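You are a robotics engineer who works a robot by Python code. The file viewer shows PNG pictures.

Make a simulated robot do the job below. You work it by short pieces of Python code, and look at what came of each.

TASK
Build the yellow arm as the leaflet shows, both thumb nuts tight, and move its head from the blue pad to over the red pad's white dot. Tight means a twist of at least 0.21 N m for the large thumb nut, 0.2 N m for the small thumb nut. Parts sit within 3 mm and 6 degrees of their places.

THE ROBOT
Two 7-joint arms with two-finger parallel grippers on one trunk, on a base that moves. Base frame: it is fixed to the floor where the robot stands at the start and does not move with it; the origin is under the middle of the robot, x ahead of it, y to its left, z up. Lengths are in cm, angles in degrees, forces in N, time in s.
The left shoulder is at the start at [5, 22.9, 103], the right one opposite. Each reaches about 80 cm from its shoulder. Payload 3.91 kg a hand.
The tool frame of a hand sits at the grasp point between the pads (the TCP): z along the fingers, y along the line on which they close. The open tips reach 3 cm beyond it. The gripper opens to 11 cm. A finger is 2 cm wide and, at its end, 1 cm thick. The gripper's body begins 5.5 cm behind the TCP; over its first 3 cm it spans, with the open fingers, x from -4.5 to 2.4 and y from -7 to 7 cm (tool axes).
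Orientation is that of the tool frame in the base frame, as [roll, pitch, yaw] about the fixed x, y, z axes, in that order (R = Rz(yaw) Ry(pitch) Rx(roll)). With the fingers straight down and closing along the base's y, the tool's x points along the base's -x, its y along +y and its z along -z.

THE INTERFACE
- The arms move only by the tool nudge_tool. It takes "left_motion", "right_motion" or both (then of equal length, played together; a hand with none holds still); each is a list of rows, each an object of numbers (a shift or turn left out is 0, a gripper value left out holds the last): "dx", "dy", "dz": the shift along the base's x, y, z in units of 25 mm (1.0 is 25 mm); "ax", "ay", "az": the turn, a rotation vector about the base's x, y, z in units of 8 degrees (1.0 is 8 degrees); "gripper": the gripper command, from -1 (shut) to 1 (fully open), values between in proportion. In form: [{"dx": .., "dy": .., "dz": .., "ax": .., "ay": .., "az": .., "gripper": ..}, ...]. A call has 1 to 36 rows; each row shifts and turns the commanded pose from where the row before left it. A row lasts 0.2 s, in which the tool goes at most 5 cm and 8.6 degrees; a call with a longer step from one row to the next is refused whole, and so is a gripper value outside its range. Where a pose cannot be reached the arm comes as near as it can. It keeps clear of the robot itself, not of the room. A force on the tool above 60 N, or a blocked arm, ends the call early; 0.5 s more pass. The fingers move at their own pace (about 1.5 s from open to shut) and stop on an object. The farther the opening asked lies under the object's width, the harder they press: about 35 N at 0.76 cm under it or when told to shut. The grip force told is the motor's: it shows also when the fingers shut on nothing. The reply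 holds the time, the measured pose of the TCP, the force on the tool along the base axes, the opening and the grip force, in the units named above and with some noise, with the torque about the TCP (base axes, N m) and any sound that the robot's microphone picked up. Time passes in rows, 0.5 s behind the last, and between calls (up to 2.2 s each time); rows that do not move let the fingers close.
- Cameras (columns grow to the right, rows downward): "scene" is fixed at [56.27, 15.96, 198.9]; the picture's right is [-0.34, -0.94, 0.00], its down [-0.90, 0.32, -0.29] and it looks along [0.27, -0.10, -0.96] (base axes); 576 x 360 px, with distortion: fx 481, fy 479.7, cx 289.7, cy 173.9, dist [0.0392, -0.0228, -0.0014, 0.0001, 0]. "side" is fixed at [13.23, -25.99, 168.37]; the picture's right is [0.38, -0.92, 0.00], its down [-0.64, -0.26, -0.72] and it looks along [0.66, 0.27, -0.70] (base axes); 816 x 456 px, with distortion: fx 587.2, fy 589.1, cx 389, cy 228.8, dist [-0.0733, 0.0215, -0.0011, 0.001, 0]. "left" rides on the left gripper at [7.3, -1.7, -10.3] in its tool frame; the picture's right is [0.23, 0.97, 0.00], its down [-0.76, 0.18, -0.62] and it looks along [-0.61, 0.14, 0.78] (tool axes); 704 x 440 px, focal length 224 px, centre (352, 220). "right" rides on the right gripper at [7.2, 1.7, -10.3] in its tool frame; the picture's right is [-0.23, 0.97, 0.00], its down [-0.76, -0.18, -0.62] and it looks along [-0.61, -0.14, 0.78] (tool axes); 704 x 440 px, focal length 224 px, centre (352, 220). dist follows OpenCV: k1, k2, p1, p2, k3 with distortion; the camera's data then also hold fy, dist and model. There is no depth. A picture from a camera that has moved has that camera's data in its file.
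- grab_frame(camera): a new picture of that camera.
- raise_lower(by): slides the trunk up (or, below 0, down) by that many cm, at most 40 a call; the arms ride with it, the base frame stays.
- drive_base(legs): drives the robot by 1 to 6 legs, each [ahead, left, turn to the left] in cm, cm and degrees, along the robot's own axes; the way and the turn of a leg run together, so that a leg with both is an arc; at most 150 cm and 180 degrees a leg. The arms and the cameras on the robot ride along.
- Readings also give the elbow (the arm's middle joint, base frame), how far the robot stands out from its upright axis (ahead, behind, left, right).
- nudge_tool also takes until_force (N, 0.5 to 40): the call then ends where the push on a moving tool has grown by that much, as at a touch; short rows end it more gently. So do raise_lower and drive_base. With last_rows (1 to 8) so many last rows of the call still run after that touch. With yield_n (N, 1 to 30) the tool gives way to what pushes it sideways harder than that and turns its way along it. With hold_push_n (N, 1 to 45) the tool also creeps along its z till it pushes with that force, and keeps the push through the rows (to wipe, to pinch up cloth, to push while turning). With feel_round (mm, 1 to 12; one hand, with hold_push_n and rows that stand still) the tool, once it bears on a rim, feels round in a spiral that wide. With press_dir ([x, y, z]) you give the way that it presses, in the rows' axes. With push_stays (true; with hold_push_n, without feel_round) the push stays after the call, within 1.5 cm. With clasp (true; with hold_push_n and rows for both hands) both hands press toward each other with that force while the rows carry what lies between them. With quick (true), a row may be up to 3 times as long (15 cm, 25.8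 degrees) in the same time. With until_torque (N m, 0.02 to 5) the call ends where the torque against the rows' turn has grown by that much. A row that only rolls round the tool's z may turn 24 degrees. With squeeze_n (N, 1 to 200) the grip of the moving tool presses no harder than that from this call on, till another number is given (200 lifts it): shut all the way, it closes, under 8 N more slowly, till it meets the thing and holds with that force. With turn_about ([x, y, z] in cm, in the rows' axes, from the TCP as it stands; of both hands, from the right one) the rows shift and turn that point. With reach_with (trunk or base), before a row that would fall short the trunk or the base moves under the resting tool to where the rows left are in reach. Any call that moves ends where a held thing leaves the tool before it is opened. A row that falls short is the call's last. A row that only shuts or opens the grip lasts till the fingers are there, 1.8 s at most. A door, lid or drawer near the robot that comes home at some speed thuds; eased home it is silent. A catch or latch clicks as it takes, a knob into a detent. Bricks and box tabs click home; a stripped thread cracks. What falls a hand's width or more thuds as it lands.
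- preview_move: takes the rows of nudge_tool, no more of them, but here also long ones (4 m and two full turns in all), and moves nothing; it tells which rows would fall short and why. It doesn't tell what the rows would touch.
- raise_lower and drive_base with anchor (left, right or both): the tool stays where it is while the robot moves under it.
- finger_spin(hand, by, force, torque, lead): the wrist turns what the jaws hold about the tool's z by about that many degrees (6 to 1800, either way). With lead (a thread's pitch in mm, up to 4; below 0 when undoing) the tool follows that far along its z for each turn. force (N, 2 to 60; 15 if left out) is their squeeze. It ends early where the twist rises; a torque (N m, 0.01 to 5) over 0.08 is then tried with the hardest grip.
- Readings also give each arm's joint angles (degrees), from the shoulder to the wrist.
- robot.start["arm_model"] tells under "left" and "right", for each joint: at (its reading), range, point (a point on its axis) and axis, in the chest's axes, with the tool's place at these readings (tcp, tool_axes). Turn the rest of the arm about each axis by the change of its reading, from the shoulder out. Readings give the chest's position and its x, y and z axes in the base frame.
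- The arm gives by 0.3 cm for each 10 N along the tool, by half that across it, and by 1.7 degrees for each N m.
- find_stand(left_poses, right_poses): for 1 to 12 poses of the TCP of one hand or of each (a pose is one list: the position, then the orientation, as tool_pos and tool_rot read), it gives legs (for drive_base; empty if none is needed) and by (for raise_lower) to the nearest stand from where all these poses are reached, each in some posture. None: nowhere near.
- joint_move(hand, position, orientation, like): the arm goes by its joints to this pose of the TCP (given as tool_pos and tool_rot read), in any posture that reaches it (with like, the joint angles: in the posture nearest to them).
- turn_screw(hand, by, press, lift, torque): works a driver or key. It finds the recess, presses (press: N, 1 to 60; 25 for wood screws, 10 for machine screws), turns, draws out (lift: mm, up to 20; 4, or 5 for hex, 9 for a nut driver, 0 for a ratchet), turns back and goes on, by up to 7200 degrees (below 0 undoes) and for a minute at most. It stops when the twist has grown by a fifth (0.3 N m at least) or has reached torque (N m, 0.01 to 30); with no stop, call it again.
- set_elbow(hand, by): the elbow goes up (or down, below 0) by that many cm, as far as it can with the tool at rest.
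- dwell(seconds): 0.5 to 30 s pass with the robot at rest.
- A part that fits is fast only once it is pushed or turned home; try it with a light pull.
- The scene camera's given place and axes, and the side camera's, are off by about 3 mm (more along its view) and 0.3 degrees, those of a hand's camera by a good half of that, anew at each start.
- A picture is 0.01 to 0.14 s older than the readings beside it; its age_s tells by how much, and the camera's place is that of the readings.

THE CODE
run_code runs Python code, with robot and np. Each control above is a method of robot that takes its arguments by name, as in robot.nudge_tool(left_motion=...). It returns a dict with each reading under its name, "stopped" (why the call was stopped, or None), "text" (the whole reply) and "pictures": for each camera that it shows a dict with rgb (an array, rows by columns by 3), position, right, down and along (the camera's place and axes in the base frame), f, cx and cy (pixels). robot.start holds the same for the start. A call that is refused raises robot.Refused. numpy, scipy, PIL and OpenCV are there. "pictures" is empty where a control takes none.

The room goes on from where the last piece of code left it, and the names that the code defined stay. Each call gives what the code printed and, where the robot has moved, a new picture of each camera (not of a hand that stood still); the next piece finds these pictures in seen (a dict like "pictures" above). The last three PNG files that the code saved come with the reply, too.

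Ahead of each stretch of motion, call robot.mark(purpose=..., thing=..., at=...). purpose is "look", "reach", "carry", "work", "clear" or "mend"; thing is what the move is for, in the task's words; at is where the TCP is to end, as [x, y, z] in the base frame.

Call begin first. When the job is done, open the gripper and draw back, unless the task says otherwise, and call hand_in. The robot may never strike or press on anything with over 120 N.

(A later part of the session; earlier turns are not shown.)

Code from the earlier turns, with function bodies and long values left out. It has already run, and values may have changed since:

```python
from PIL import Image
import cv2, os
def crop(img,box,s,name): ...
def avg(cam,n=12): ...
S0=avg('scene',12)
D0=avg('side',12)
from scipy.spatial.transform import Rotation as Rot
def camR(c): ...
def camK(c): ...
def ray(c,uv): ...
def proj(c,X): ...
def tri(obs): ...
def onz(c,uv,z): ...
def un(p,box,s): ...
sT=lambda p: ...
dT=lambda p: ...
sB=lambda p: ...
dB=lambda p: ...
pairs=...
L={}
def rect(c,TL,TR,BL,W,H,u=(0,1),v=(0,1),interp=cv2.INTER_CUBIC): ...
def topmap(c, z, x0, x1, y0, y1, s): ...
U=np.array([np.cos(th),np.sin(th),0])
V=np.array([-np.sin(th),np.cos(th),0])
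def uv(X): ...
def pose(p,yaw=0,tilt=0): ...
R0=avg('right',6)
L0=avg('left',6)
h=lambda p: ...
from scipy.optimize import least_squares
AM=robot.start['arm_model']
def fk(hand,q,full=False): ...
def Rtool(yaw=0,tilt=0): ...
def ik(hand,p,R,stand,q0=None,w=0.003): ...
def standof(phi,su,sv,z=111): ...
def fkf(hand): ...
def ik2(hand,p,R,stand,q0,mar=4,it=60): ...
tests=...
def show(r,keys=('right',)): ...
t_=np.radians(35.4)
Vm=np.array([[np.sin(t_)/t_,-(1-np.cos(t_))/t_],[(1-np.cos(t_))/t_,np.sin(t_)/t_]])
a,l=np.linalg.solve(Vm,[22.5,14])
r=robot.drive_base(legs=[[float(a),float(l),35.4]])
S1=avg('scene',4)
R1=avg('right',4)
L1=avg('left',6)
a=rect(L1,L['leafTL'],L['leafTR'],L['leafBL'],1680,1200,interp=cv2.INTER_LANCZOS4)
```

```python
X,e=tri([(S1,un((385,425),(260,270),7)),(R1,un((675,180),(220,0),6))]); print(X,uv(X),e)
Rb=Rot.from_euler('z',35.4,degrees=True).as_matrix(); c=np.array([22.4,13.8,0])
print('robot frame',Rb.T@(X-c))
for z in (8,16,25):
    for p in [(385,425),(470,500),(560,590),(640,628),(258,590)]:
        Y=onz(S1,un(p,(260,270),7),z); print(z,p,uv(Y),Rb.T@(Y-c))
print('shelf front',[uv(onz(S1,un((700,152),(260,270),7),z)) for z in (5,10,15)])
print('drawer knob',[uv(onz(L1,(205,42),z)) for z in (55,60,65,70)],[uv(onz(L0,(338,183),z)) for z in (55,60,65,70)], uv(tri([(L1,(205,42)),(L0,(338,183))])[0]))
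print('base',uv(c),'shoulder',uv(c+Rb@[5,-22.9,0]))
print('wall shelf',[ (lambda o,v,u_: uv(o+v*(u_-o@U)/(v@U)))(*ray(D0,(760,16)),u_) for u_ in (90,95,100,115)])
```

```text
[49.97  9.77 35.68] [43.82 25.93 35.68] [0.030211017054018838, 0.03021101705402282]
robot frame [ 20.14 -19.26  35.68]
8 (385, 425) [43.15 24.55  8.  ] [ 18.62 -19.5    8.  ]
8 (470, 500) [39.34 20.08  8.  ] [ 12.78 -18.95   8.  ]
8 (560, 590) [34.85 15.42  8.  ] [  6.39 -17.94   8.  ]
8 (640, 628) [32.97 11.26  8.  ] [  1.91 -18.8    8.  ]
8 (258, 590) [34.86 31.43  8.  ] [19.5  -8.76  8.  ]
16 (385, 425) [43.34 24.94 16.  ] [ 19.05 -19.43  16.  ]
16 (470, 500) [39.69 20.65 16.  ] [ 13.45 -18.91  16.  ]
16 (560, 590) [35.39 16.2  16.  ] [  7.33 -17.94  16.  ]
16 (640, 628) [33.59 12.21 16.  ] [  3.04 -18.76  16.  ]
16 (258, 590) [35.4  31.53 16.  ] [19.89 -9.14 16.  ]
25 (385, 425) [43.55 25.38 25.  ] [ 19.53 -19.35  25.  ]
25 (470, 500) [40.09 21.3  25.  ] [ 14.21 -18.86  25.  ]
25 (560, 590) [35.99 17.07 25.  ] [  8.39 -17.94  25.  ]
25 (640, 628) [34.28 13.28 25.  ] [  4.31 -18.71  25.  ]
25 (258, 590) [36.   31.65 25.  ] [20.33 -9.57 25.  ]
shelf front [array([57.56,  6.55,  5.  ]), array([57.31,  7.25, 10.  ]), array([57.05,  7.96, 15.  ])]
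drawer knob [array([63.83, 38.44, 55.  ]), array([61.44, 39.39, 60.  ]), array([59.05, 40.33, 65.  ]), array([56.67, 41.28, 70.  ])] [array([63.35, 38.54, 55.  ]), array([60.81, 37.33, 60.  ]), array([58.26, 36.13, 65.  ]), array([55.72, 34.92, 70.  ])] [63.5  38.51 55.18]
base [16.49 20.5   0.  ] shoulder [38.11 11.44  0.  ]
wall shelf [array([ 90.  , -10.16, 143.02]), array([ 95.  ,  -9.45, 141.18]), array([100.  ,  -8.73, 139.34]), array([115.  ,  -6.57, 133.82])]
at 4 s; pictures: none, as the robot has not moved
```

```python
for phi,su,sv in ((50,45.3,12),(55,46.3,11.5),(50,45.3,14)):
    st=standof(phi,su,sv,110); out=[]
    for n,dz in tests+[('L1hole',1),('shafttop',12)]:
        p=L[n]+[0,0,dz]; best=None
        d=p-(su*U+sv*V); yw=np.degrees(np.arctan2(d[1],d[0]))
        for tilt in (0,5,10,15,20,25,30,40):
            q,e,el=ik2('right',p,Rtool(yw-180,-tilt),st,[115,70,-100,85,-75,95,20])
            if e<0.15: best=tilt;break
        out.append(f"{n}:{best}/{el[2]:.0f}/q2={q[1]:.0f},q4={q[3]:.0f},q6={q[5]:.0f}")
    print(phi,sv,round(su,1),np.round(st,1),*out,'\n')
```

```text
50 12 45.3 [ 30.8  13.4  30.4 110. ] orange:15/107/q2=62,q4=8,q6=68 greyring:0/109/q2=69,q4=25,q6=80 greycap:0/110/q2=65,q4=29,q6=80 blacknut:0/110/q2=54,q4=36,q6=80 bigmotor:0/103/q2=127,q4=112,q6=103 bigmotor:0/108/q2=122,q4=110,q6=110 pin:0/104/q2=137,q4=128,q6=111 pin:0/116/q2=135,q4=119,q6=111 blackring:0/109/q2=99,q4=132,q6=83 blackcap:0/104/q2=131,q4=134,q6=93 L2mid:0/107/q2=107,q4=84,q6=88 sock:0/113/q2=16,q4=65,q6=80 shafttop:0/119/q2=23,q4=57,q6=97 blue:0/125/q2=20,q4=74,q6=103 red:0/117/q2=62,q4=111,q6=96 L1hole:5/109/q2=58,q4=30,q6=76 shafttop:0/121/q2=20,q4=52,q6=101 

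55 11.5 46.3 [ 30.1  11.1  35.4 110. ] orange:15/110/q2=76,q4=29,q6=64 greyring:0/110/q2=79,q4=35,q6=79 greycap:0/110/q2=74,q4=37,q6=79 blacknut:0/110/q2=61,q4=42,q6=79 bigmotor:0/102/q2=133,q4=115,q6=105 bigmotor:0/108/q2=128,q4=113,q6=109 pin:0/104/q2=143,q4=130,q6=111 pin:0/116/q2=141,q4=121,q6=111 blackring:0/108/q2=103,q4=134,q6=85 blackcap:0/103/q2=136,q4=137,q6=95 L2mid:0/105/q2=114,q4=87,q6=91 sock:0/113/q2=20,q4=64,q6=80 shafttop:0/119/q2=27,q4=58,q6=97 blue:0/124/q2=23,q4=74,q6=103 red:0/116/q2=65,q4=112,q6=97 L1hole:0/109/q2=58,q4=21,q6=81 shafttop:0/121/q2=24,q4=52,q6=101 

50 14 45.3 [ 31.5  15.2  30.4 110. ] orange:20/109/q2=74,q4=30,q6=58 greyring:0/109/q2=69,q4=21,q6=81 greycap:0/109/q2=67,q4=28,q6=80 blacknut:0/110/q2=57,q4=39,q6=80 bigmotor:0/102/q2=129,q4=110,q6=104 bigmotor:0/108/q2=124,q4=108,q6=110 pin:0/104/q2=139,q4=126,q6=111 pin:0/116/q2=138,q4=117,q6=111 blackring:0/108/q2=104,q4=133,q6=85 blackcap:0/103/q2=135,q4=133,q6=95 L2mid:0/106/q2=109,q4=82,q6=89 sock:0/113/q2=20,q4=71,q6=79 shafttop:0/119/q2=27,q4=64,q6=96 blue:0/125/q2=24,q4=80,q6=103 red:0/116/q2=66,q4=114,q6=97 L1hole:5/109/q2=60,q4=31,q6=75 shafttop:0/121/q2=25,q4=59,q6=101
at 4 s; pictures: none, as the robot has not moved
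```

```python
for n,p in [('fan motor tip',(360,520)),('fan motor side',(290,585)),('cage end',(362,350)),('cage front',(250,325)),('cage back',(100,590))]:
    print(n,[uv(onz(R0,h(p),z))[:2] for z in (95,100,105,110)])
st=standof(50,45.5,14.5); print(st)
d=Rb.T@(np.array([st[0],st[1],0])-c); t_=np.radians(st[2]-35.4)
Vm=np.array([[np.sin(t_)/t_,-(1-np.cos(t_))/t_],[(1-np.cos(t_))/t_,np.sin(t_)/t_]]); a,l=np.linalg.solve(Vm,d[:2]); print(a,l)
r=robot.drive_base(legs=[[float(a),float(l),float(st[2]-35.4)]]); print(r['text'])
```

```text
fan motor tip [array([ 68.51, -37.46]), array([ 62.25, -32.39]), array([ 55.99, -27.32]), array([ 49.73, -22.26])]
fan motor side [array([ 82.13, -50.61]), array([ 73.78, -43.52]), array([ 65.44, -36.44]), array([ 57.1 , -29.36])]
cage end [array([ 47.28, -29.86]), array([ 44.28, -25.95]), array([ 41.27, -22.05]), array([ 38.26, -18.15])]
cage front [array([ 46.01, -37.67]), array([ 43.2 , -32.57]), array([ 40.38, -27.47]), array([ 37.57, -22.37])]
cage back [array([ 85.91, -75.02]), array([ 76.98, -64.2 ]), array([ 68.06, -53.38]), array([ 59.14, -42.55])]
(np.float64(31.813278767780744), np.float64(15.645949123048934), 30.45, 111)
8.907462596074005 -3.568152284106248
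clock: 5.2
left_tool_pos: [59.48, 46.54, 123.68]
left_tool_rot: [180.0, 0.0, -149.5]
left_wrist_force: [0.1, 0.3, 0.5]
left_moment: [0.03, 0.0, 0.01]
left_width: 10.97
left_finger_force: 0.1
left_joint angles: [131.5, 28.1, -87.3, 81.9, -54.2, 115.2, -117.0]
left_elbow: [36.38, 59.47, 129.0]
right_tool_pos: [66.6, 18.66, 124.27]
right_tool_rot: [179.9, 0.0, -149.7]
right_wrist_force: [1.0, 1.0, -0.9]
right_moment: [0.01, 0.02, -0.01]
right_width: 11.02
right_finger_force: 0.1
right_joint angles: [137.5, 36.7, -85.2, 96.6, -44.7, 115.1, -107.8]
right_elbow: [71.28, -7.59, 129.38]
trunk travel left (down, up): [-32.0, 18.3]
robot x, y, heading: [31.56, 15.38, 30.3]
stands out: [44.3, 29.5, 42.0, 46.2]
chest position: [31.62, 15.52, 110.16]
chest axes: [[0.8627, 0.5057, -0.0005], [-0.5057, 0.8627, 0.0004], [0.0006, 0.0, 1.0]]
at 5 s; pictures: scene, right, left, side
```

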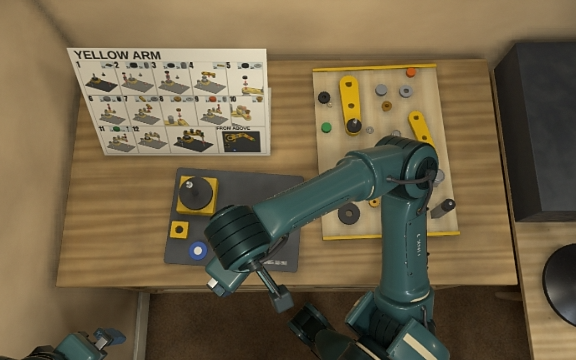

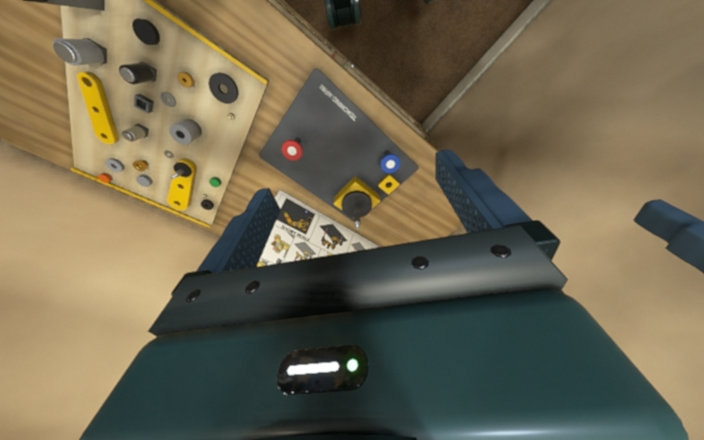

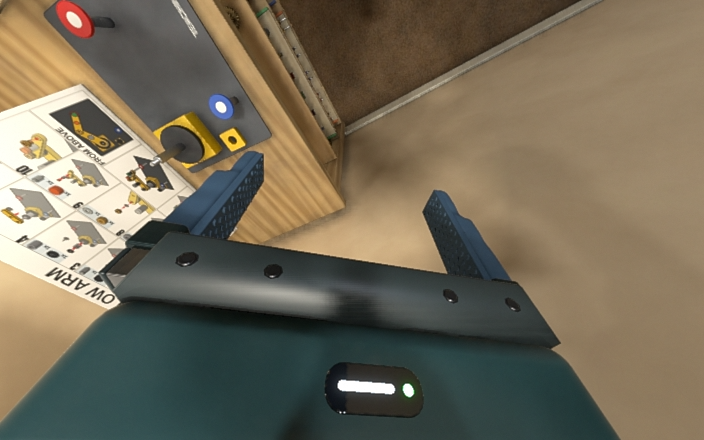

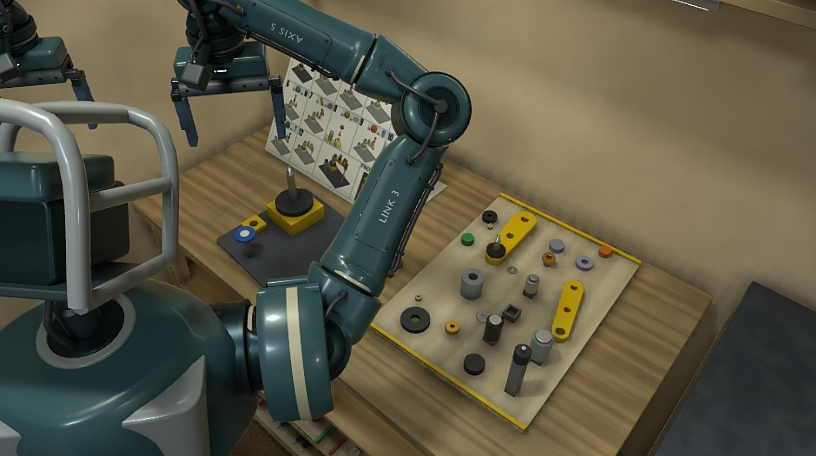

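```python
def avg(cam,n=4):
    acc=[];ps=[];Rs=[]
    for i in range(n):
        r=robot.grab_frame(camera=cam); p=r['pictures'][cam]; acc.append(p['rgb'].astype(np.float32)); ps.append(p['position']); Rs.append(camR(p))
    q=dict(p); q['f32']=np.mean(acc,0); q['rgb']=np.clip(q['f32']+.5,0,255).astype(np.uint8); q['position']=np.mean(ps,0); q['pstd']=np.std(ps,0)
    u_,s_,vt=np.linalg.svd(np.mean(Rs,0)); R=u_@vt; q['right'],q['down'],q['along']=R; q['cam']=cam; q['keys']=list(r.keys())
    return q
L2=avg('left',6); R2=avg('right',6); print(L2['pstd'],R2['pstd'],R2['keys'])
S0['cam']='scene';D0['cam']='side';R1['cam']='right';L1['cam']='left';R0['cam']='right';L0['cam']='left'
a=rect(L2,L['leafTL'],L['leafTR'],L['leafBL'],1680,1200,interp=cv2.INTER_LANCZOS4); Image.fromarray(a).save('a.png')
crop(L2['rgb'],(40,0,290,200),6,'b.png'); crop(R2['rgb'],(40,0,290,235),5,'c.png')
```

```text
[0. 0. 0.] [0. 0. 0.] ['stopped', 'text', 'taken', 'pictures']
at 5 s; pictures: a.png, b.png, c.png
```

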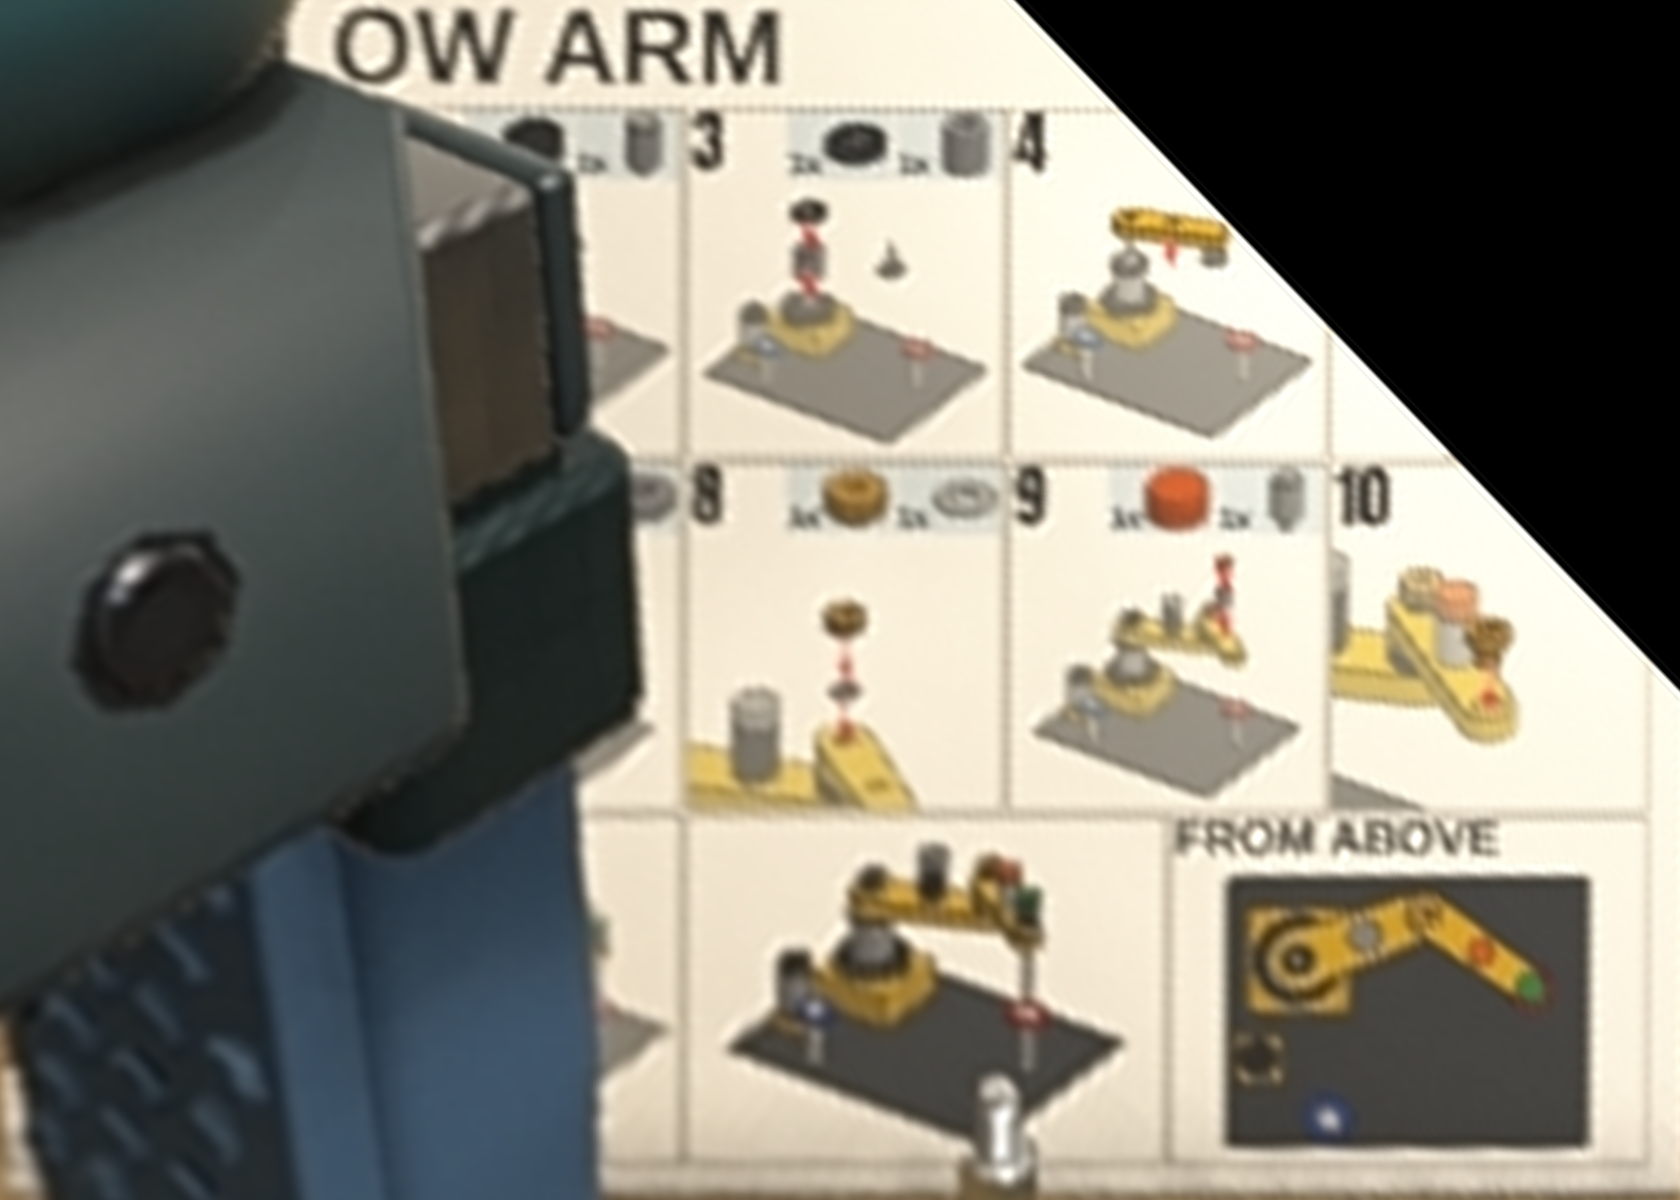

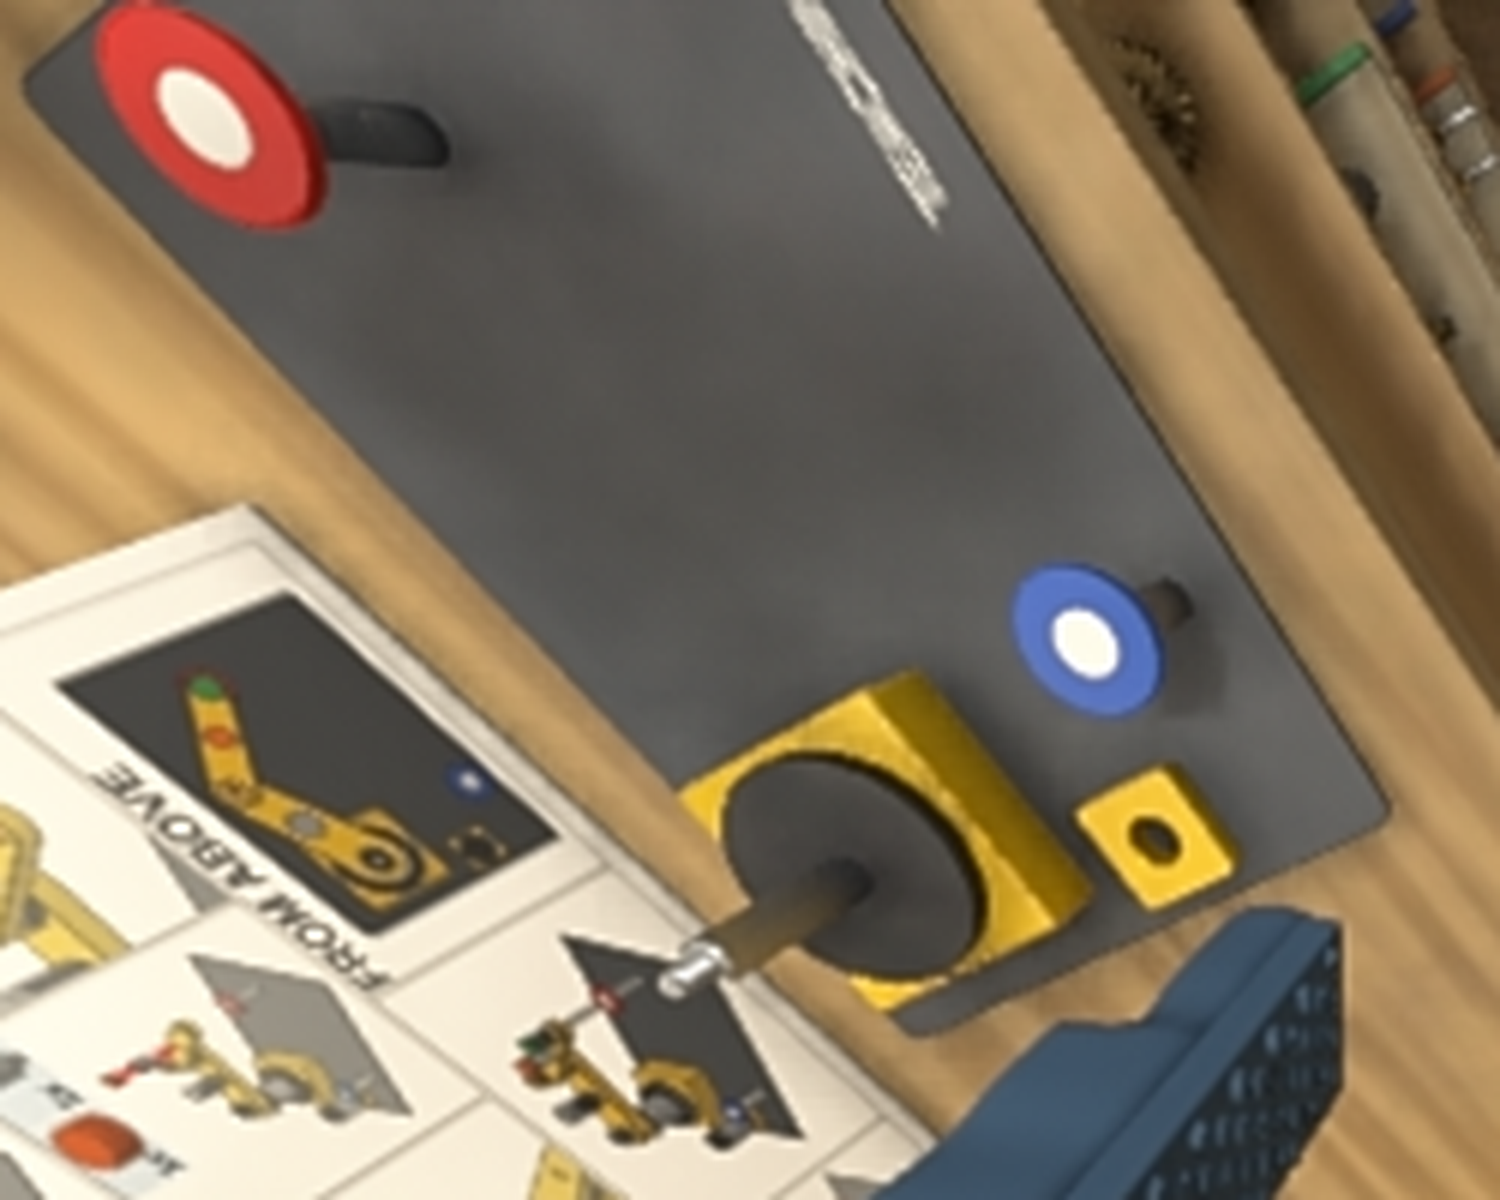

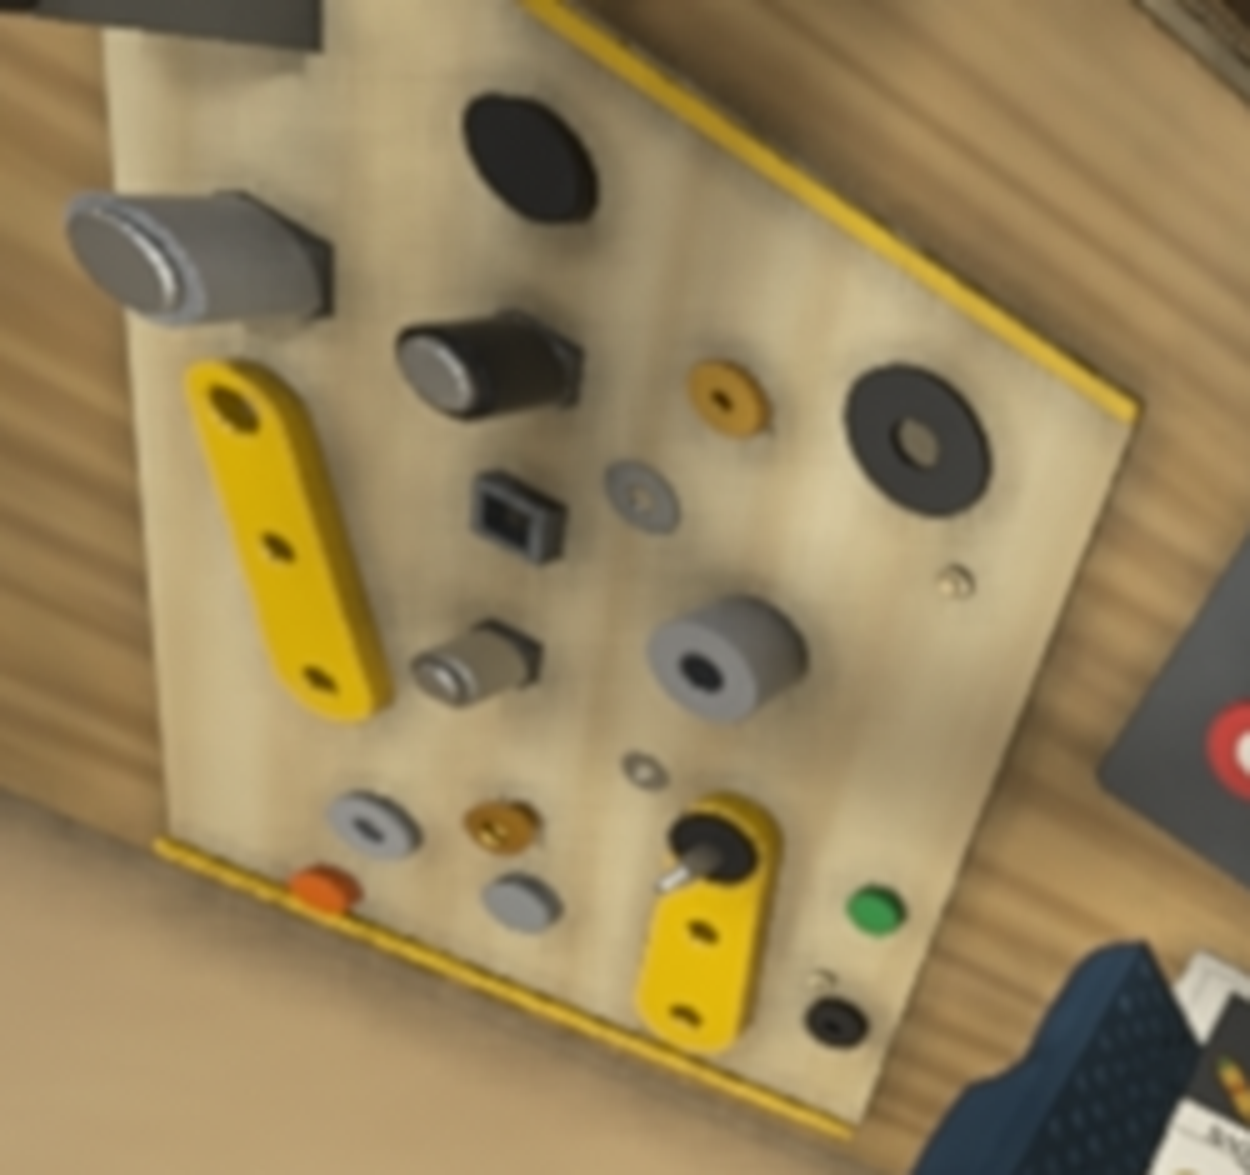

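```python
from scipy.ndimage import map_coordinates, gaussian_filter1d
CAL={k:np.zeros(6) for k in ('scene','side','left','right')}   # rotvec(rad), shift(cm) in camera axes
def cal(c,par=None):
    par=CAL[c['cam']] if par is None else par
    R=camR(c); q=dict(c); Rn=cv2.Rodrigues(np.array(par[:3],float))[0]@R
    q['right'],q['down'],q['along']=Rn; q['position']=np.array(c['position'])+R.T@par[3:6]
    if c['cam'] in('left','right'): q['cx']=c['cx']-.5; q['cy']=c['cy']-.5
    return q
def samp(c,p):
    im=c.get('f32',None); im=c['rgb'].astype(np.float32) if im is None else im
    sh=p.shape[:-1]; p2=p.reshape(-1,1,2).astype(np.float32)
    return np.stack([map_coordinates(im[...,k],[p2[:,0,1],p2[:,0,0]],order=3,mode='nearest') if False else cubic(im[...,k],p2[:,0]) for k in range(3)],-1).reshape(*sh,3)
def cubic(im,p):
    x0=max(0,int(np.floor(p[:,0].min()))-6); y0=max(0,int(np.floor(p[:,1].min()))-6); x1=min(im.shape[1],int(p[:,0].max())+8); y1=min(im.shape[0],int(p[:,1].max())+8)
    if x1<=x0+2 or y1<=y0+2: return np.zeros(len(p))
    return map_coordinates(im[y0:y1,x0:x1],[p[:,1]-y0,p[:,0]-x0],order=3,mode='nearest')
def circ(C,r,a): return np.array(C)+r*np.stack([np.cos(a),np.sin(a),0*a],-1)
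def edges(c,C,r,a,wpx=2.5,pol=0):
    # subpixel edge points near a level circle; returns pixels and strength
    P0=proj(c,circ(C,r,a)); T=proj(c,circ(C,r,a+1e-3))-P0; N=np.stack([T[:,1],-T[:,0]],1); N/=np.linalg.norm(N,axis=1)[:,None]
    N*=np.sign(np.sum(N*(proj(c,circ(C,r*1.01,a))-P0),1))[:,None]
    s=np.arange(-wpx-1,wpx+1.01,0.2); pp=P0[:,None]+s[None,:,None]*N[:,None]
    I=samp(c,pp); G=gaussian_filter1d(I,2,axis=1,order=1)*5
    g=np.linalg.norm(G,axis=2) if pol==0 else np.clip(pol*G.sum(2),0,None)/1.73
    ok=np.abs(s)<=wpx; pk=np.zeros_like(g,bool); pk[:,1:-1]=(g[:,1:-1]>=g[:,:-2])&(g[:,1:-1]>=g[:,2:])
    i=np.argmax(g*pk*ok*np.exp(-.5*(s/wpx)**2),1); j=np.arange(len(a)); i=np.clip(i,1,len(s)-2)
    y0,y1,y2=g[j,i-1],g[j,i],g[j,i+1]; off=np.clip(.5*(y0-y2)/np.minimum(y0-2*y1+y2,-1e-6),-1,1)
    E=P0+(s[i]+off*.2)[:,None]*N; H,W=c['rgb'].shape[:2]
    st=y1*pk[j,i]*((E[:,0]>2)&(E[:,0]<W-3)&(E[:,1]>2)&(E[:,1]<H-3))
    return E,N,st
def fitc(c,C,r,fixr=False,wpx=2.5,pol=0,arc=None,n=64,it=4,mask=None):
    C=np.array(C,float); a=np.linspace(0,2*np.pi,n,endpoint=False) if arc is None else np.radians(np.concatenate([np.arange(p,q,360/n) for p,q in arc]))
    x=np.r_[C[:2],r]; r0=r
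    for k in range(it):
        E,N,st=edges(c,[x[0],x[1],C[2]],x[2],a,wpx if k<2 else min(wpx,1.5),pol); w=np.clip(st/max(np.percentile(st,60),1e-3),0,1)*(st>2)
        if mask is not None: w=w*mask(E)
        f=lambda y:np.r_[w*np.sum((proj(c,circ([y[0],y[1],C[2]],y[2],a))-E)*N,1),(y[2]-r0)*(1e3 if fixr else .01)]
        s=least_squares(f,x,loss='cauchy',f_scale=0.3); x=s.x
    res=np.abs(s.fun[:-1])[w>.3]
    return dict(C=np.array([x[0],x[1],C[2]]),r=x[2],med=float(np.median(res)) if len(res) else 9,inl=float(np.sum(res<.4)/len(a)),E=E[w>.3],px=proj(c,[x[0],x[1],C[2]])[0])
def over(c,centre,half,items,name=None,size=600,pts=()):
    p=proj(c,centre)[0]; hp=max(6,np.linalg.norm(proj(c,np.array(centre)+half*camR(c)[0])[0]-p)); s=size/(2*hp)
    M=np.array([[s,0,size/2-s*p[0]],[0,s,size/2-s*p[1]]]); im=cv2.warpAffine(c['rgb'],M,(size,size),flags=cv2.INTER_LANCZOS4)
    for k,it_ in enumerate(items):
        X=circ(it_[0],it_[1],np.linspace(0,2*np.pi,49)) if isinstance(it_,tuple) else np.array(it_)
        for q in proj(c,X)*s+M[:,2]:
            if np.abs(q).max()<5000: cv2.circle(im,(int(q[0]),int(q[1])),1,[(255,0,255),(0,255,255),(0,255,0),(255,80,0)][k%4],-1)
    for q in pts: q=np.array(q)*s+M[:,2]; cv2.circle(im,(int(q[0]),int(q[1])),1,(255,255,255),-1)
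    if name: Image.fromarray(im).save(name)
    return im
def tile(ims,name,w=4):
    ims=list(ims); 
    while len(ims)%w and len(ims)>w: ims.append(np.zeros_like(ims[0]))
    Image.fromarray(np.vstack([np.hstack(ims[i:i+w]) for i in range(0,len(ims),w)])).save(name)
FE={'red':(L['red'],0.9),'blue':(L['blue'],0.9),'sock':(L['sock'],0.95),'disc':(L['disc'],3.9),'blackring':(L['blackring'],0.8),'bigsp':(L['bigsp'],0.8),'yellownut':(L['yellownut'],0.4),'L2mid':(L['L2mid'],.6),'L2end':(L['L2end'],.8),'L1mid':(L['L1mid'],.75),'greyring':(L['greyring'],.6),'washer':(L['washer'],1.3),'green':(L['green'],1.3),'greycap':(L['greycap'],1.5),'blackcap':(L['blackcap'],1.85),'blkmotor':(L['blkmotor'],1.0),'bigmotor':(L['bigmotor'],1.3),'L1disc':(L['L1disc'],1.8)}
ims=[]
for v in (S0,D0,R2):
    c_=cal(v)
    for k,(C,r_) in FE.items():
        f=fitc(c_,C,r_,wpx=2.5); print(v['cam'],k,f['C'],round(f['r'],2),round(f['med'],2),round(f['inl'],2))
        ims.append(over(c_,f['C'],max(2.5,r_*1.3),[(f['C'],f['r'])],size=180))
tile(ims,'a.png',9)
```

```text
scene red [80.61  9.87 89.11] 0.9 0.04 1.0
scene blue [77.16 30.76 88.99] 0.91 0.05 1.0
scene sock [84.53 34.24 83.94] 0.93 0.08 1.0
scene disc [90.79 27.56 87.17] 4.09 0.16 0.81
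scene blackring [74.43 -5.73 83.79] 0.72 0.08 1.0
scene bigsp [ 85.   -13.11  87.29] 0.84 0.06 1.0
scene yellownut [ 75.03 -12.6   84.31] 0.37 0.05 1.0
scene L2mid [ 86.11 -30.76  84.6 ] 0.6 0.09 1.0
scene L2end [ 81.   -30.59  84.37] 0.86 0.1 1.0
scene L1mid [100.5  -16.55  84.92] 0.75 0.12 1.0
scene greyring [ 99.95 -31.97  83.96] 0.66 0.08 1.0
scene washer [ 80.19 -17.07  83.17] 1.26 0.13 1.0
scene green [97.26 -8.52 84.11] 1.42 0.15 1.0
scene greycap [102.55 -25.99  84.16] 1.49 0.08 0.88
scene blackcap [ 69.31 -18.2   84.16] 1.9 0.17 0.94
scene blkmotor [ 75.87 -19.57  88.58] 1.04 0.07 1.0
scene bigmotor [ 75.19 -28.14  89.23] 1.5 0.17 0.77
scene L1disc [ 94.82 -14.97  85.75] 1.94 0.11 0.98
side red [80.66  9.86 89.11] 0.9 0.05 1.0
side blue [77.22 30.68 88.99] 0.9 0.07 1.0
side sock [84.55 34.13 83.94] 0.9 0.07 0.97
side disc [91.17 27.7  87.17] 3.99 0.08 0.77
side blackring [74.23 -5.91 83.79] 0.6 0.15 0.98
side bigsp [ 84.97 -13.1   87.29] 0.87 0.06 1.0
side yellownut [ 75.03 -12.54  84.31] 0.36 0.09 1.0
side L2mid [ 86.07 -30.74  84.6 ] 0.59 0.16 0.84
side L2end [ 81.04 -30.53  84.37] 0.84 0.09 1.0
side L1mid [100.41 -16.51  84.92] 0.74 0.04 1.0
side greyring [ 99.91 -31.89  83.96] 0.62 0.09 1.0
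side washer [ 80.12 -16.79  83.17] 1.29 0.2 0.73
side green [97.53 -8.57 84.11] 1.26 0.12 0.88
side greycap [102.49 -25.93  84.16] 1.51 0.12 0.91
side blackcap [ 69.42 -18.32  84.16] 1.77 0.1 0.92
side blkmotor [ 75.92 -19.55  88.58] 1.01 0.1 0.97
side bigmotor [ 75.18 -27.9   89.23] 1.28 0.07 0.95
side L1disc [ 94.49 -15.04  85.75] 2.06 0.35 0.55
right red [80.49  9.87 89.11] 0.95 0.04 1.0
right blue [77.17 30.75 88.99] 0.97 0.03 1.0
right sock [84.51 34.17 83.94] 0.78 0.08 1.0
right disc [90.5  27.41 87.17] 3.96 0.17 0.62
right blackring [74.2  -5.53 83.79] 0.71 0.12 0.95
right bigsp [ 84.7  -12.97  87.29] 0.76 0.09 1.0
right yellownut [ 74.79 -12.44  84.31] 0.3 0.12 1.0
right L2mid [ 85.74 -30.41  84.6 ] 0.5 0.05 1.0
right L2end [ 80.67 -30.38  84.37] 0.76 0.14 1.0
right L1mid [100.07 -16.42  84.92] 0.63 0.07 1.0
right greyring [ 99.49 -31.67  83.96] 0.56 0.15 0.94
right washer [ 79.83 -16.71  83.17] 1.43 0.11 1.0
right green [97.09 -8.59 84.11] 1.22 0.07 0.89
right greycap [102.03 -25.81  84.16] 1.52 0.04 0.88
right blackcap [ 69.14 -18.08  84.16] 1.74 0.07 0.62
right blkmotor [ 75.58 -19.45  88.58] 1.15 0.14 0.81
right bigmotor [ 75.01 -27.9   89.23] 1.24 0.13 0.86
right L1disc [ 94.35 -14.72  85.75] 1.89 0.35 0.62
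at 5 s; pictures: a.png
```

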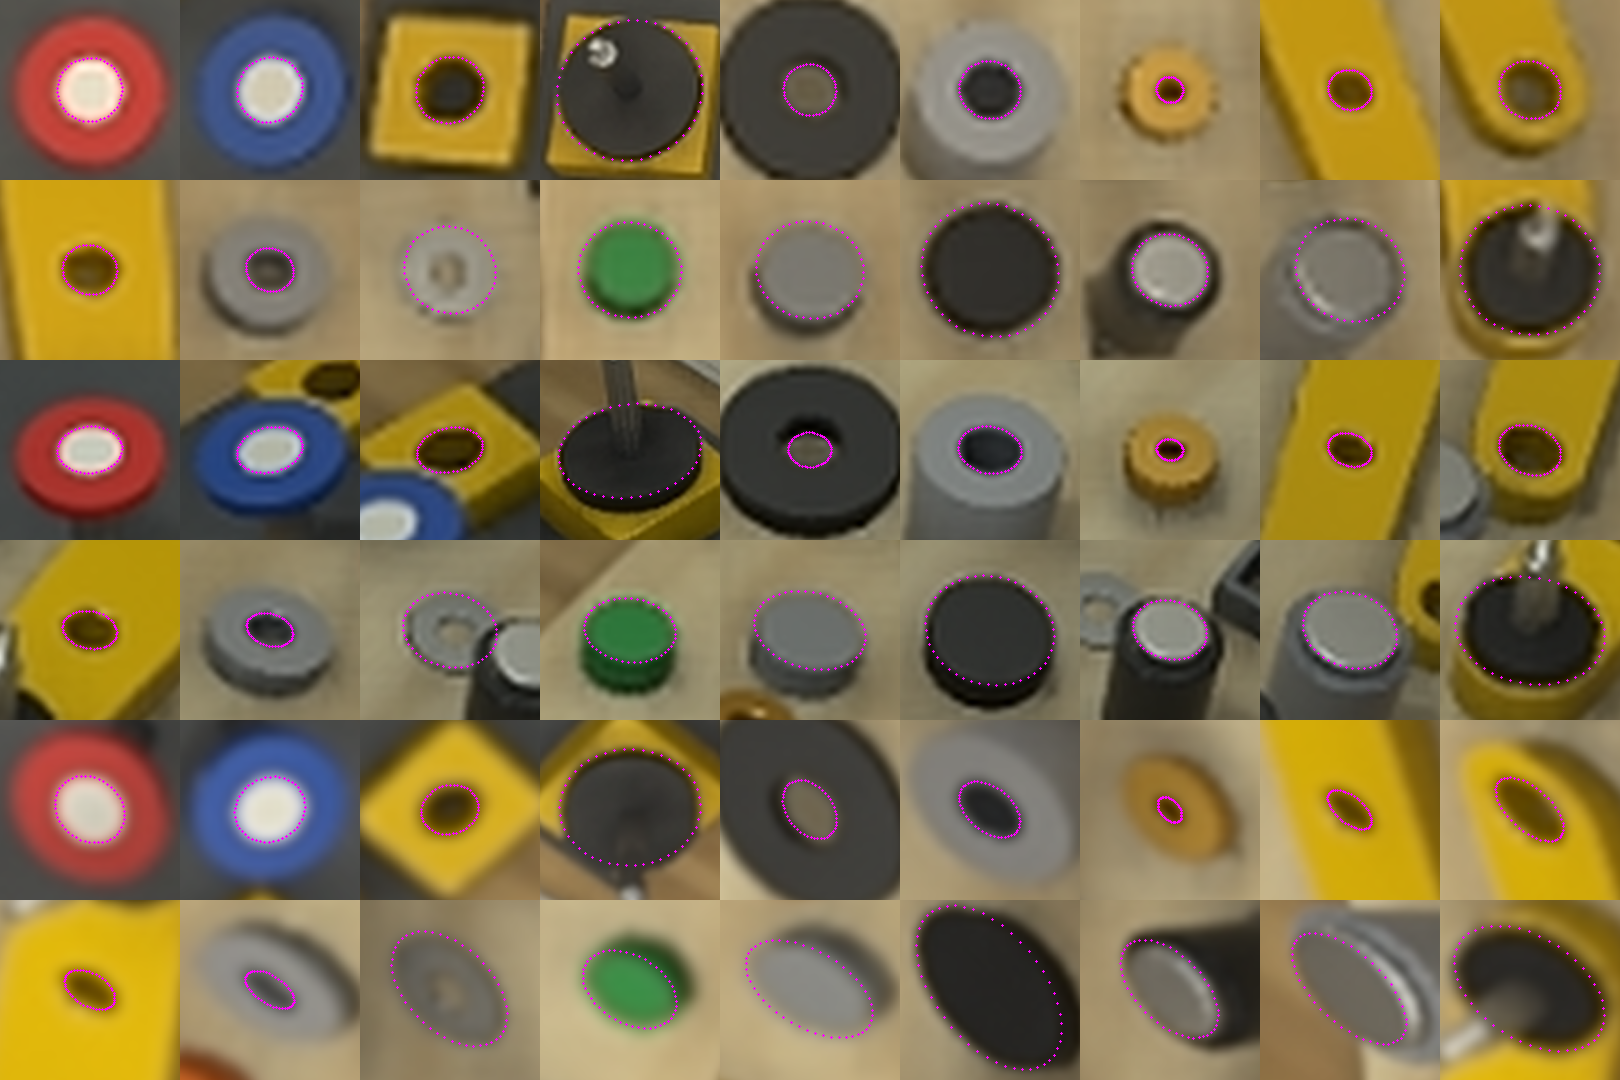

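```python
from scipy.spatial.transform import Slerp
FEAT={'red':.9,'blue':.9,'sock':.9,'bigsp':.85,'yellownut':.36,'L2mid':.58,'L2end':.84,'L1mid':.73,'greyring':.63,'blkmotor':1.02,'brass':.5}
PT={k:L[k].copy() for k in FEAT}; OBS=[]
def observe(v,names,wpx=2.5,draw=None):
    c_=cal(v); ims=[]
    for k in names:
        p=proj(c_,PT[k])[0]; H,W=v['rgb'].shape[:2]
        if not(8<p[0]<W-8 and 8<p[1]<H-8) or (PT[k]-c_['position'])@c_['along']<=0: continue
        f=fitc(c_,PT[k],FEAT[k],wpx=wpx); ok=f['inl']>.8 and abs(f['r']-FEAT[k])<.15
        if ok: OBS.append((v,k,f['px']))
        im=over(c_,f['C'],1.8,[(f['C'],f['r'])],size=200); cv2.putText(im,k+('' if ok else ' X'),(2,14),0,.5,(255,255,255)); ims.append(im)
        if draw: print(k,ok,f['C']-PT[k],round(f['r'],2),round(f['inl'],2))
    if draw and ims: tile(ims,draw,6)
def BA():
    cams=list(CAL); ks=list(PT); x0=np.r_[np.concatenate([CAL[c] for c in cams]),np.concatenate([PT[k] for k in ks])]
    sig={'scene':[.005]*3+[.3,.3,.6],'side':[.005]*3+[.3,.3,.6],'left':[.003]*3+[.17]*3,'right':[.003]*3+[.17]*3}
    groups={}
    for v,k,p in OBS: groups.setdefault(id(v),(v,[],[])); groups[id(v)][1].append(ks.index(k)); groups[id(v)][2].append(p)
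    def f(x):
        X=x[24:].reshape(-1,3); out=[]
        for v,ii,pp in groups.values():
            j=cams.index(v['cam']); out.append(((proj(cal(v,x[6*j:6*j+6]),X[ii])-np.array(pp))/.2).ravel())
        out+= [x[6*j:6*j+6]/sig[c] for j,c in enumerate(cams)]+[(x[24:]-x0[24:])/5]
        return np.concatenate(out)
    s=least_squares(f,x0,loss='soft_l1',f_scale=1.5,x_scale=np.r_[np.tile([.003]*3+[.1]*3,4),np.full(len(ks)*3,.1)])
    sd=np.sqrt(np.diag(np.linalg.inv(s.jac.T@s.jac)))
    for j,c in enumerate(cams): CAL[c]=s.x[6*j:6*j+6]; print(c,np.degrees(CAL[c][:3]),CAL[c][3:],'sd',np.degrees(sd[6*j:6*j+3]),sd[6*j+3:6*j+6])
    for j,k in enumerate(ks): PT[k]=s.x[24+3*j:27+3*j]
    print('rms px',np.sqrt(np.mean(s.fun[:2*len(OBS)]**2))*.2,len(OBS)); print({k:np.round(v,2).tolist() for k,v in PT.items()})
for v in (S0,D0,R2,R1): observe(v,list(FEAT))
for v in (L1,L2): observe(v,['red','blue','sock'])
BA()
LAST=r; MOUNT={'left':[],'right':[]}
def Rof(rot): return Rot.from_euler('xyz',rot,degrees=True).as_matrix()
def note(r):
    global LAST; LAST=r
    for hd in MOUNT:
        p=r.get('pictures',{}).get(hd)
        if p is not None:
            R=Rof(r[hd+'_tool_rot']); MOUNT[hd].append((R.T@(p['position']-r[hd+'_tool_pos']),R.T@camR(p).T))
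    return r
note(robot.start); note(r)
def cur(hand='right'): return np.array(LAST[hand+'_tool_pos'],float),Rof(LAST[hand+'_tool_rot'])
gw=lambda w: float(np.clip(2*w/11-1,-1,1))
def plan(p0,R0,wps,vmax=4.0,wmax=7.6,blend=4.0,ease=True,grip=None):
    # wps: list of (pos, R or None); the turn is spread over the legs up to the waypoint that names it
    P=[np.array(p0,float)]+[np.array(w[0],float) for w in wps]; seg=[np.linalg.norm(P[i+1]-P[i]) for i in range(len(wps))]
    S=np.r_[0,np.cumsum(np.maximum(seg,1e-3))]; ks=[0]+[i+1 for i,w in enumerate(wps) if w[1] is not None]; Rs=[R0]+[w[1] for w in wps if w[1] is not None]
    if ks[-1]!=len(wps): ks.append(len(wps)); Rs.append(Rs[-1])
    sl=Slerp(S[ks],Rot.from_matrix(np.array(Rs))); s=np.linspace(0,S[-1],600); X=np.stack([np.interp(s,S,np.array(P)[:,j]) for j in range(3)],1)
    for i in range(1,len(P)-1):
        b=min(blend,seg[i-1]*.5,seg[i]*.5)
        if b<1e-2: continue
        A=P[i]+(P[i-1]-P[i])/seg[i-1]*b; B=P[i]+(P[i+1]-P[i])/seg[i]*b; m=np.abs(s-S[i])<b; t=((s[m]-S[i]+b)/(2*b))[:,None]
        X[m]=(1-t)**2*A+2*t*(1-t)*P[i]+t*t*B
    Q=sl(np.clip(s,0,S[-1])); cost=np.maximum(np.linalg.norm(np.diff(X,axis=0),axis=1)/vmax,np.degrees((Q[1:]*Q[:-1].inv()).magnitude())/wmax)+1e-9
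    C=np.r_[0,np.cumsum(cost)]; T=C[-1]
    n=int(np.ceil(T+ (1.6 if ease else 0))); n=max(n,1); w=np.ones(n)
    if ease and n>=3: w[0]=.55; w[-1]=.3; w[-2]=.65 if n>3 else 1
    while T/w.sum()>1: w=np.insert(w,len(w)//2,1)
    cs=np.r_[0,np.cumsum(w)]/w.sum()*T; ss=np.clip(np.interp(cs,C,s),0,S[-1]); XX=np.stack([np.interp(ss,s,X[:,j]) for j in range(3)],1); QQ=sl(ss)
    rows=[]
    for i in range(len(w)):
        d=(XX[i+1]-XX[i])/2.5; a=np.degrees((QQ[i+1]*QQ[i].inv()).as_rotvec())/8
        rows.append(dict(zip(('dx','dy','dz','ax','ay','az'),[round(float(z),5) for z in np.r_[d,a]])))
    if grip is not None: rows[0]['gripper']=gw(grip)
    return rows
def go(wps,hand='right',kw={},**k):
    rows=plan(*cur(hand),wps,**k); assert len(rows)<=36,len(rows)
    r=note(robot.nudge_tool(**{hand+'_motion':rows},**kw)); show(r,(hand,)); return r
def pre(wps,hand='right',**k):
    rows=plan(*cur(hand),wps,**k); r=robot.preview_move(**{hand+'_motion':rows}); print(len(rows),r['text']); return r
bm=tri([(cal(S0),pairs['bigmotor'][0]),(cal(D0),pairs['bigmotor'][1])])[0]; print(bm)
W=[([bm[0],bm[1]+3,104],Rtool(-20)),([bm[0],bm[1],94.5],None)]
_=pre(W,grip=5.5)
```

```text
scene [-0.03  0.01  0.07] [-0.06  0.05  0.11] sd [0.13 0.13 0.11] [0.24 0.25 0.23]
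side [-0.03  0.07 -0.12] [ 0.07 -0.04 -0.38] sd [0.14 0.12 0.13] [0.21 0.24 0.29]
left [-0.04 -0.17 -0.07] [-0.13 -0.03  0.13] sd [0.14 0.14 0.11] [0.15 0.14 0.16]
right [ 0.11 -0.08  0.25] [ 0.04  0.07 -0.07] sd [0.13 0.12 0.11] [0.13 0.13 0.14]
rms px 0.07592619013767632 44
{'red': [80.62, 9.95, 89.24], 'blue': [77.12, 30.76, 89.29], 'sock': [84.45, 34.21, 84.24], 'bigsp': [85.09, -13.04, 87.19], 'yellownut': [75.08, -12.49, 84.26], 'L2mid': [86.3, -30.76, 84.3], 'L2end': [81.09, -30.55, 84.28], 'L1mid': [100.58, -16.48, 84.81], 'greyring': [100.14, -31.92, 83.75], 'blkmotor': [75.92, -19.52, 88.58], 'brass': [97.47, -25.07, 84.97]}
[ 75.37 -27.9   89.01]
17 right hand would fall short: row 6, 7, 8, 9, 10, 11, 12, 13, 14, 16 (row 6: joint 1, 6 at its end (1 is at the shoulder); short by 1.0 cm and 1.0 degrees; another posture of the arm reaches the last pose; with reach_with the robot looks for a place from which the rows are in reach)
at 5 s; pictures: scene, side
```

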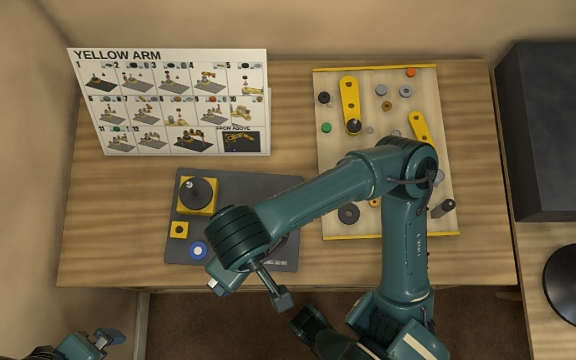

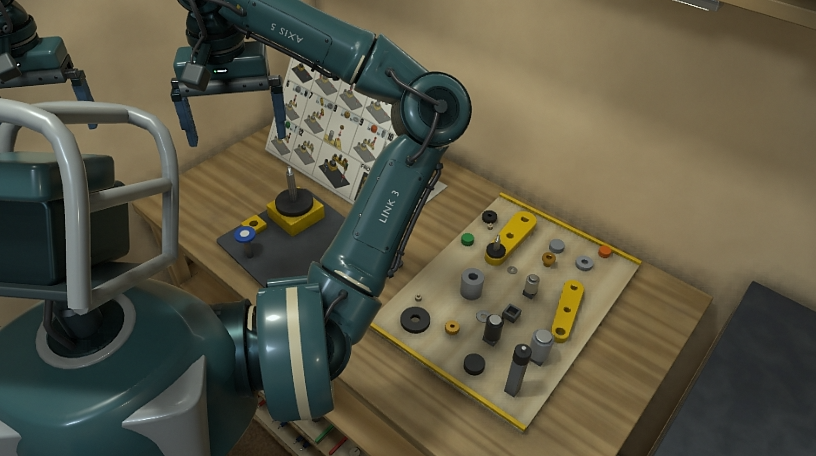

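```python
def stand_now():
    cp=LAST['chest position']; ax=np.array(LAST['chest axes']); return (cp[0],cp[1],np.degrees(np.arctan2(ax[0,1],ax[0,0])),cp[2])
def swivel(p,R,hand='right',n=60):
    st=stand_now(); rg=np.array(AM[hand]['range']); rs=np.random.RandomState(0); out=[]
    for i in range(n):
        q,e,el=ik2(hand,p,R,st,rs.uniform(rg[:,0],rg[:,1]),mar=1)
        if e<.1: out.append((np.round(q),uv(el)))
    out.sort(key=lambda o:(np.sign(o[0][5]),o[0][0]))
    last=None
    for q,el in out:
        if last is None or np.abs(q-last).max()>10: print('  ',q,el); last=q
swivel([bm[0],bm[1],94.5],Rtool(-20)); print(); swivel([bm[0],bm[1],103],Rtool(-20))
for W in ([([80,2,103],Rtool(-20)),([bm[0]+1,bm[1]+2,101],None),([bm[0],bm[1],94.5],None)],[([74,12,103],Rtool(0)),([80,-12,101],Rtool(-20)),([bm[0],bm[1],99],None),([bm[0],bm[1],94.5],None),([bm[0],bm[1],89],None)]):
    _=pre(W,grip=5.5)
```

```text
[ -65.   53.   87.  110.   81. -111.   32.] [ 55.45 -14.17 102.91]
   [  3. 146. -69. 110. 158. -41.  -5.] [ 59.36   1.62 134.81]
   [ 55. 132. -73. 110. 108. -73.  29.] [ 54.09 -13.2  121.68]
   [  71.   23.   78.  110.  -79. -114.  -78.] [ 73.01  25.56 101.65]
   [ 89.  20.  84. 110. -92. -97. -80.] [ 73.25  27.93 109.99]
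   [ 115.  127.  -93.  110.   81. -111.   32.] [ 55.47 -14.14 102.8 ]
   [ -65.   53.   87.  110.  -99.  111. -148.] [ 55.46 -14.17 102.92]
   [  26.  139.  -69.  110.  -51.   54. -163.] [ 56.1   -6.76 130.31]
   [  60.  131.  -75.  110.  -74.   77. -150.] [ 53.95 -13.89 119.97]
   [ 72.  23.  78. 110. 100. 114. 102.] [ 73.03  25.63 101.79]
   [  84.  128.  -82.  110.  -85.   92. -147.] [ 54.   -15.46 112.27]
   [ 87.  20.  83. 110.  90.  99. 100.] [ 73.3   27.77 108.86]
   [101.  19.  88. 110.  81.  85. 101.] [ 72.69  27.91 115.78]
   [115.  19.  93. 110.  71.  72. 105.] [ 71.38  26.29 122.11]
   [134.  21.  99. 110.  54.  56. 114.] [ 68.63  21.59 129.38]
   [148.  24. 104. 110.  36.  46. 127.] [ 65.94  16.32 133.32]

   [ 29. 146. -61. 106. 134. -67.  14.] [ 52.57  -6.33 132.23]
   [ 48. 137. -59. 106. 118. -82.  25.] [ 52.49 -11.87 125.3 ]
   [  87.   25.   67.  106.  -94. -114.  -81.] [ 74.25  25.65 109.65]
   [  94.  122.  -69.  106.   95. -113.   34.] [ 56.44 -14.72 109.93]
   [ 101.   20.   72.  106. -104. -100.  -78.] [ 72.78  27.47 116.36]
   [  56.  134.  -60.  106.  -67.   88. -152.] [ 52.89 -13.31 122.25]
   [ 87.  25.  67. 106.  86. 114.  99.] [ 74.25  25.64 109.65]
   [  93.  123.  -69.  106.  -85.  113. -146.] [ 56.36 -14.75 110.14]
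   [ 93.  23.  69. 106.  81. 108. 100.] [ 73.73  26.67 112.54]
   [117.  16.  80. 106.  64.  85. 107.] [ 70.1   27.12 123.85]
   [136.  15.  89. 106.  49.  69. 117.] [ 66.1   23.72 131.26]
   [155.  16.  99. 106.  27.  58. 134.] [ 61.45  17.23 136.56]
18 every row is in reach
20 every row is in reach
at 5 s; pictures: scene, side
```

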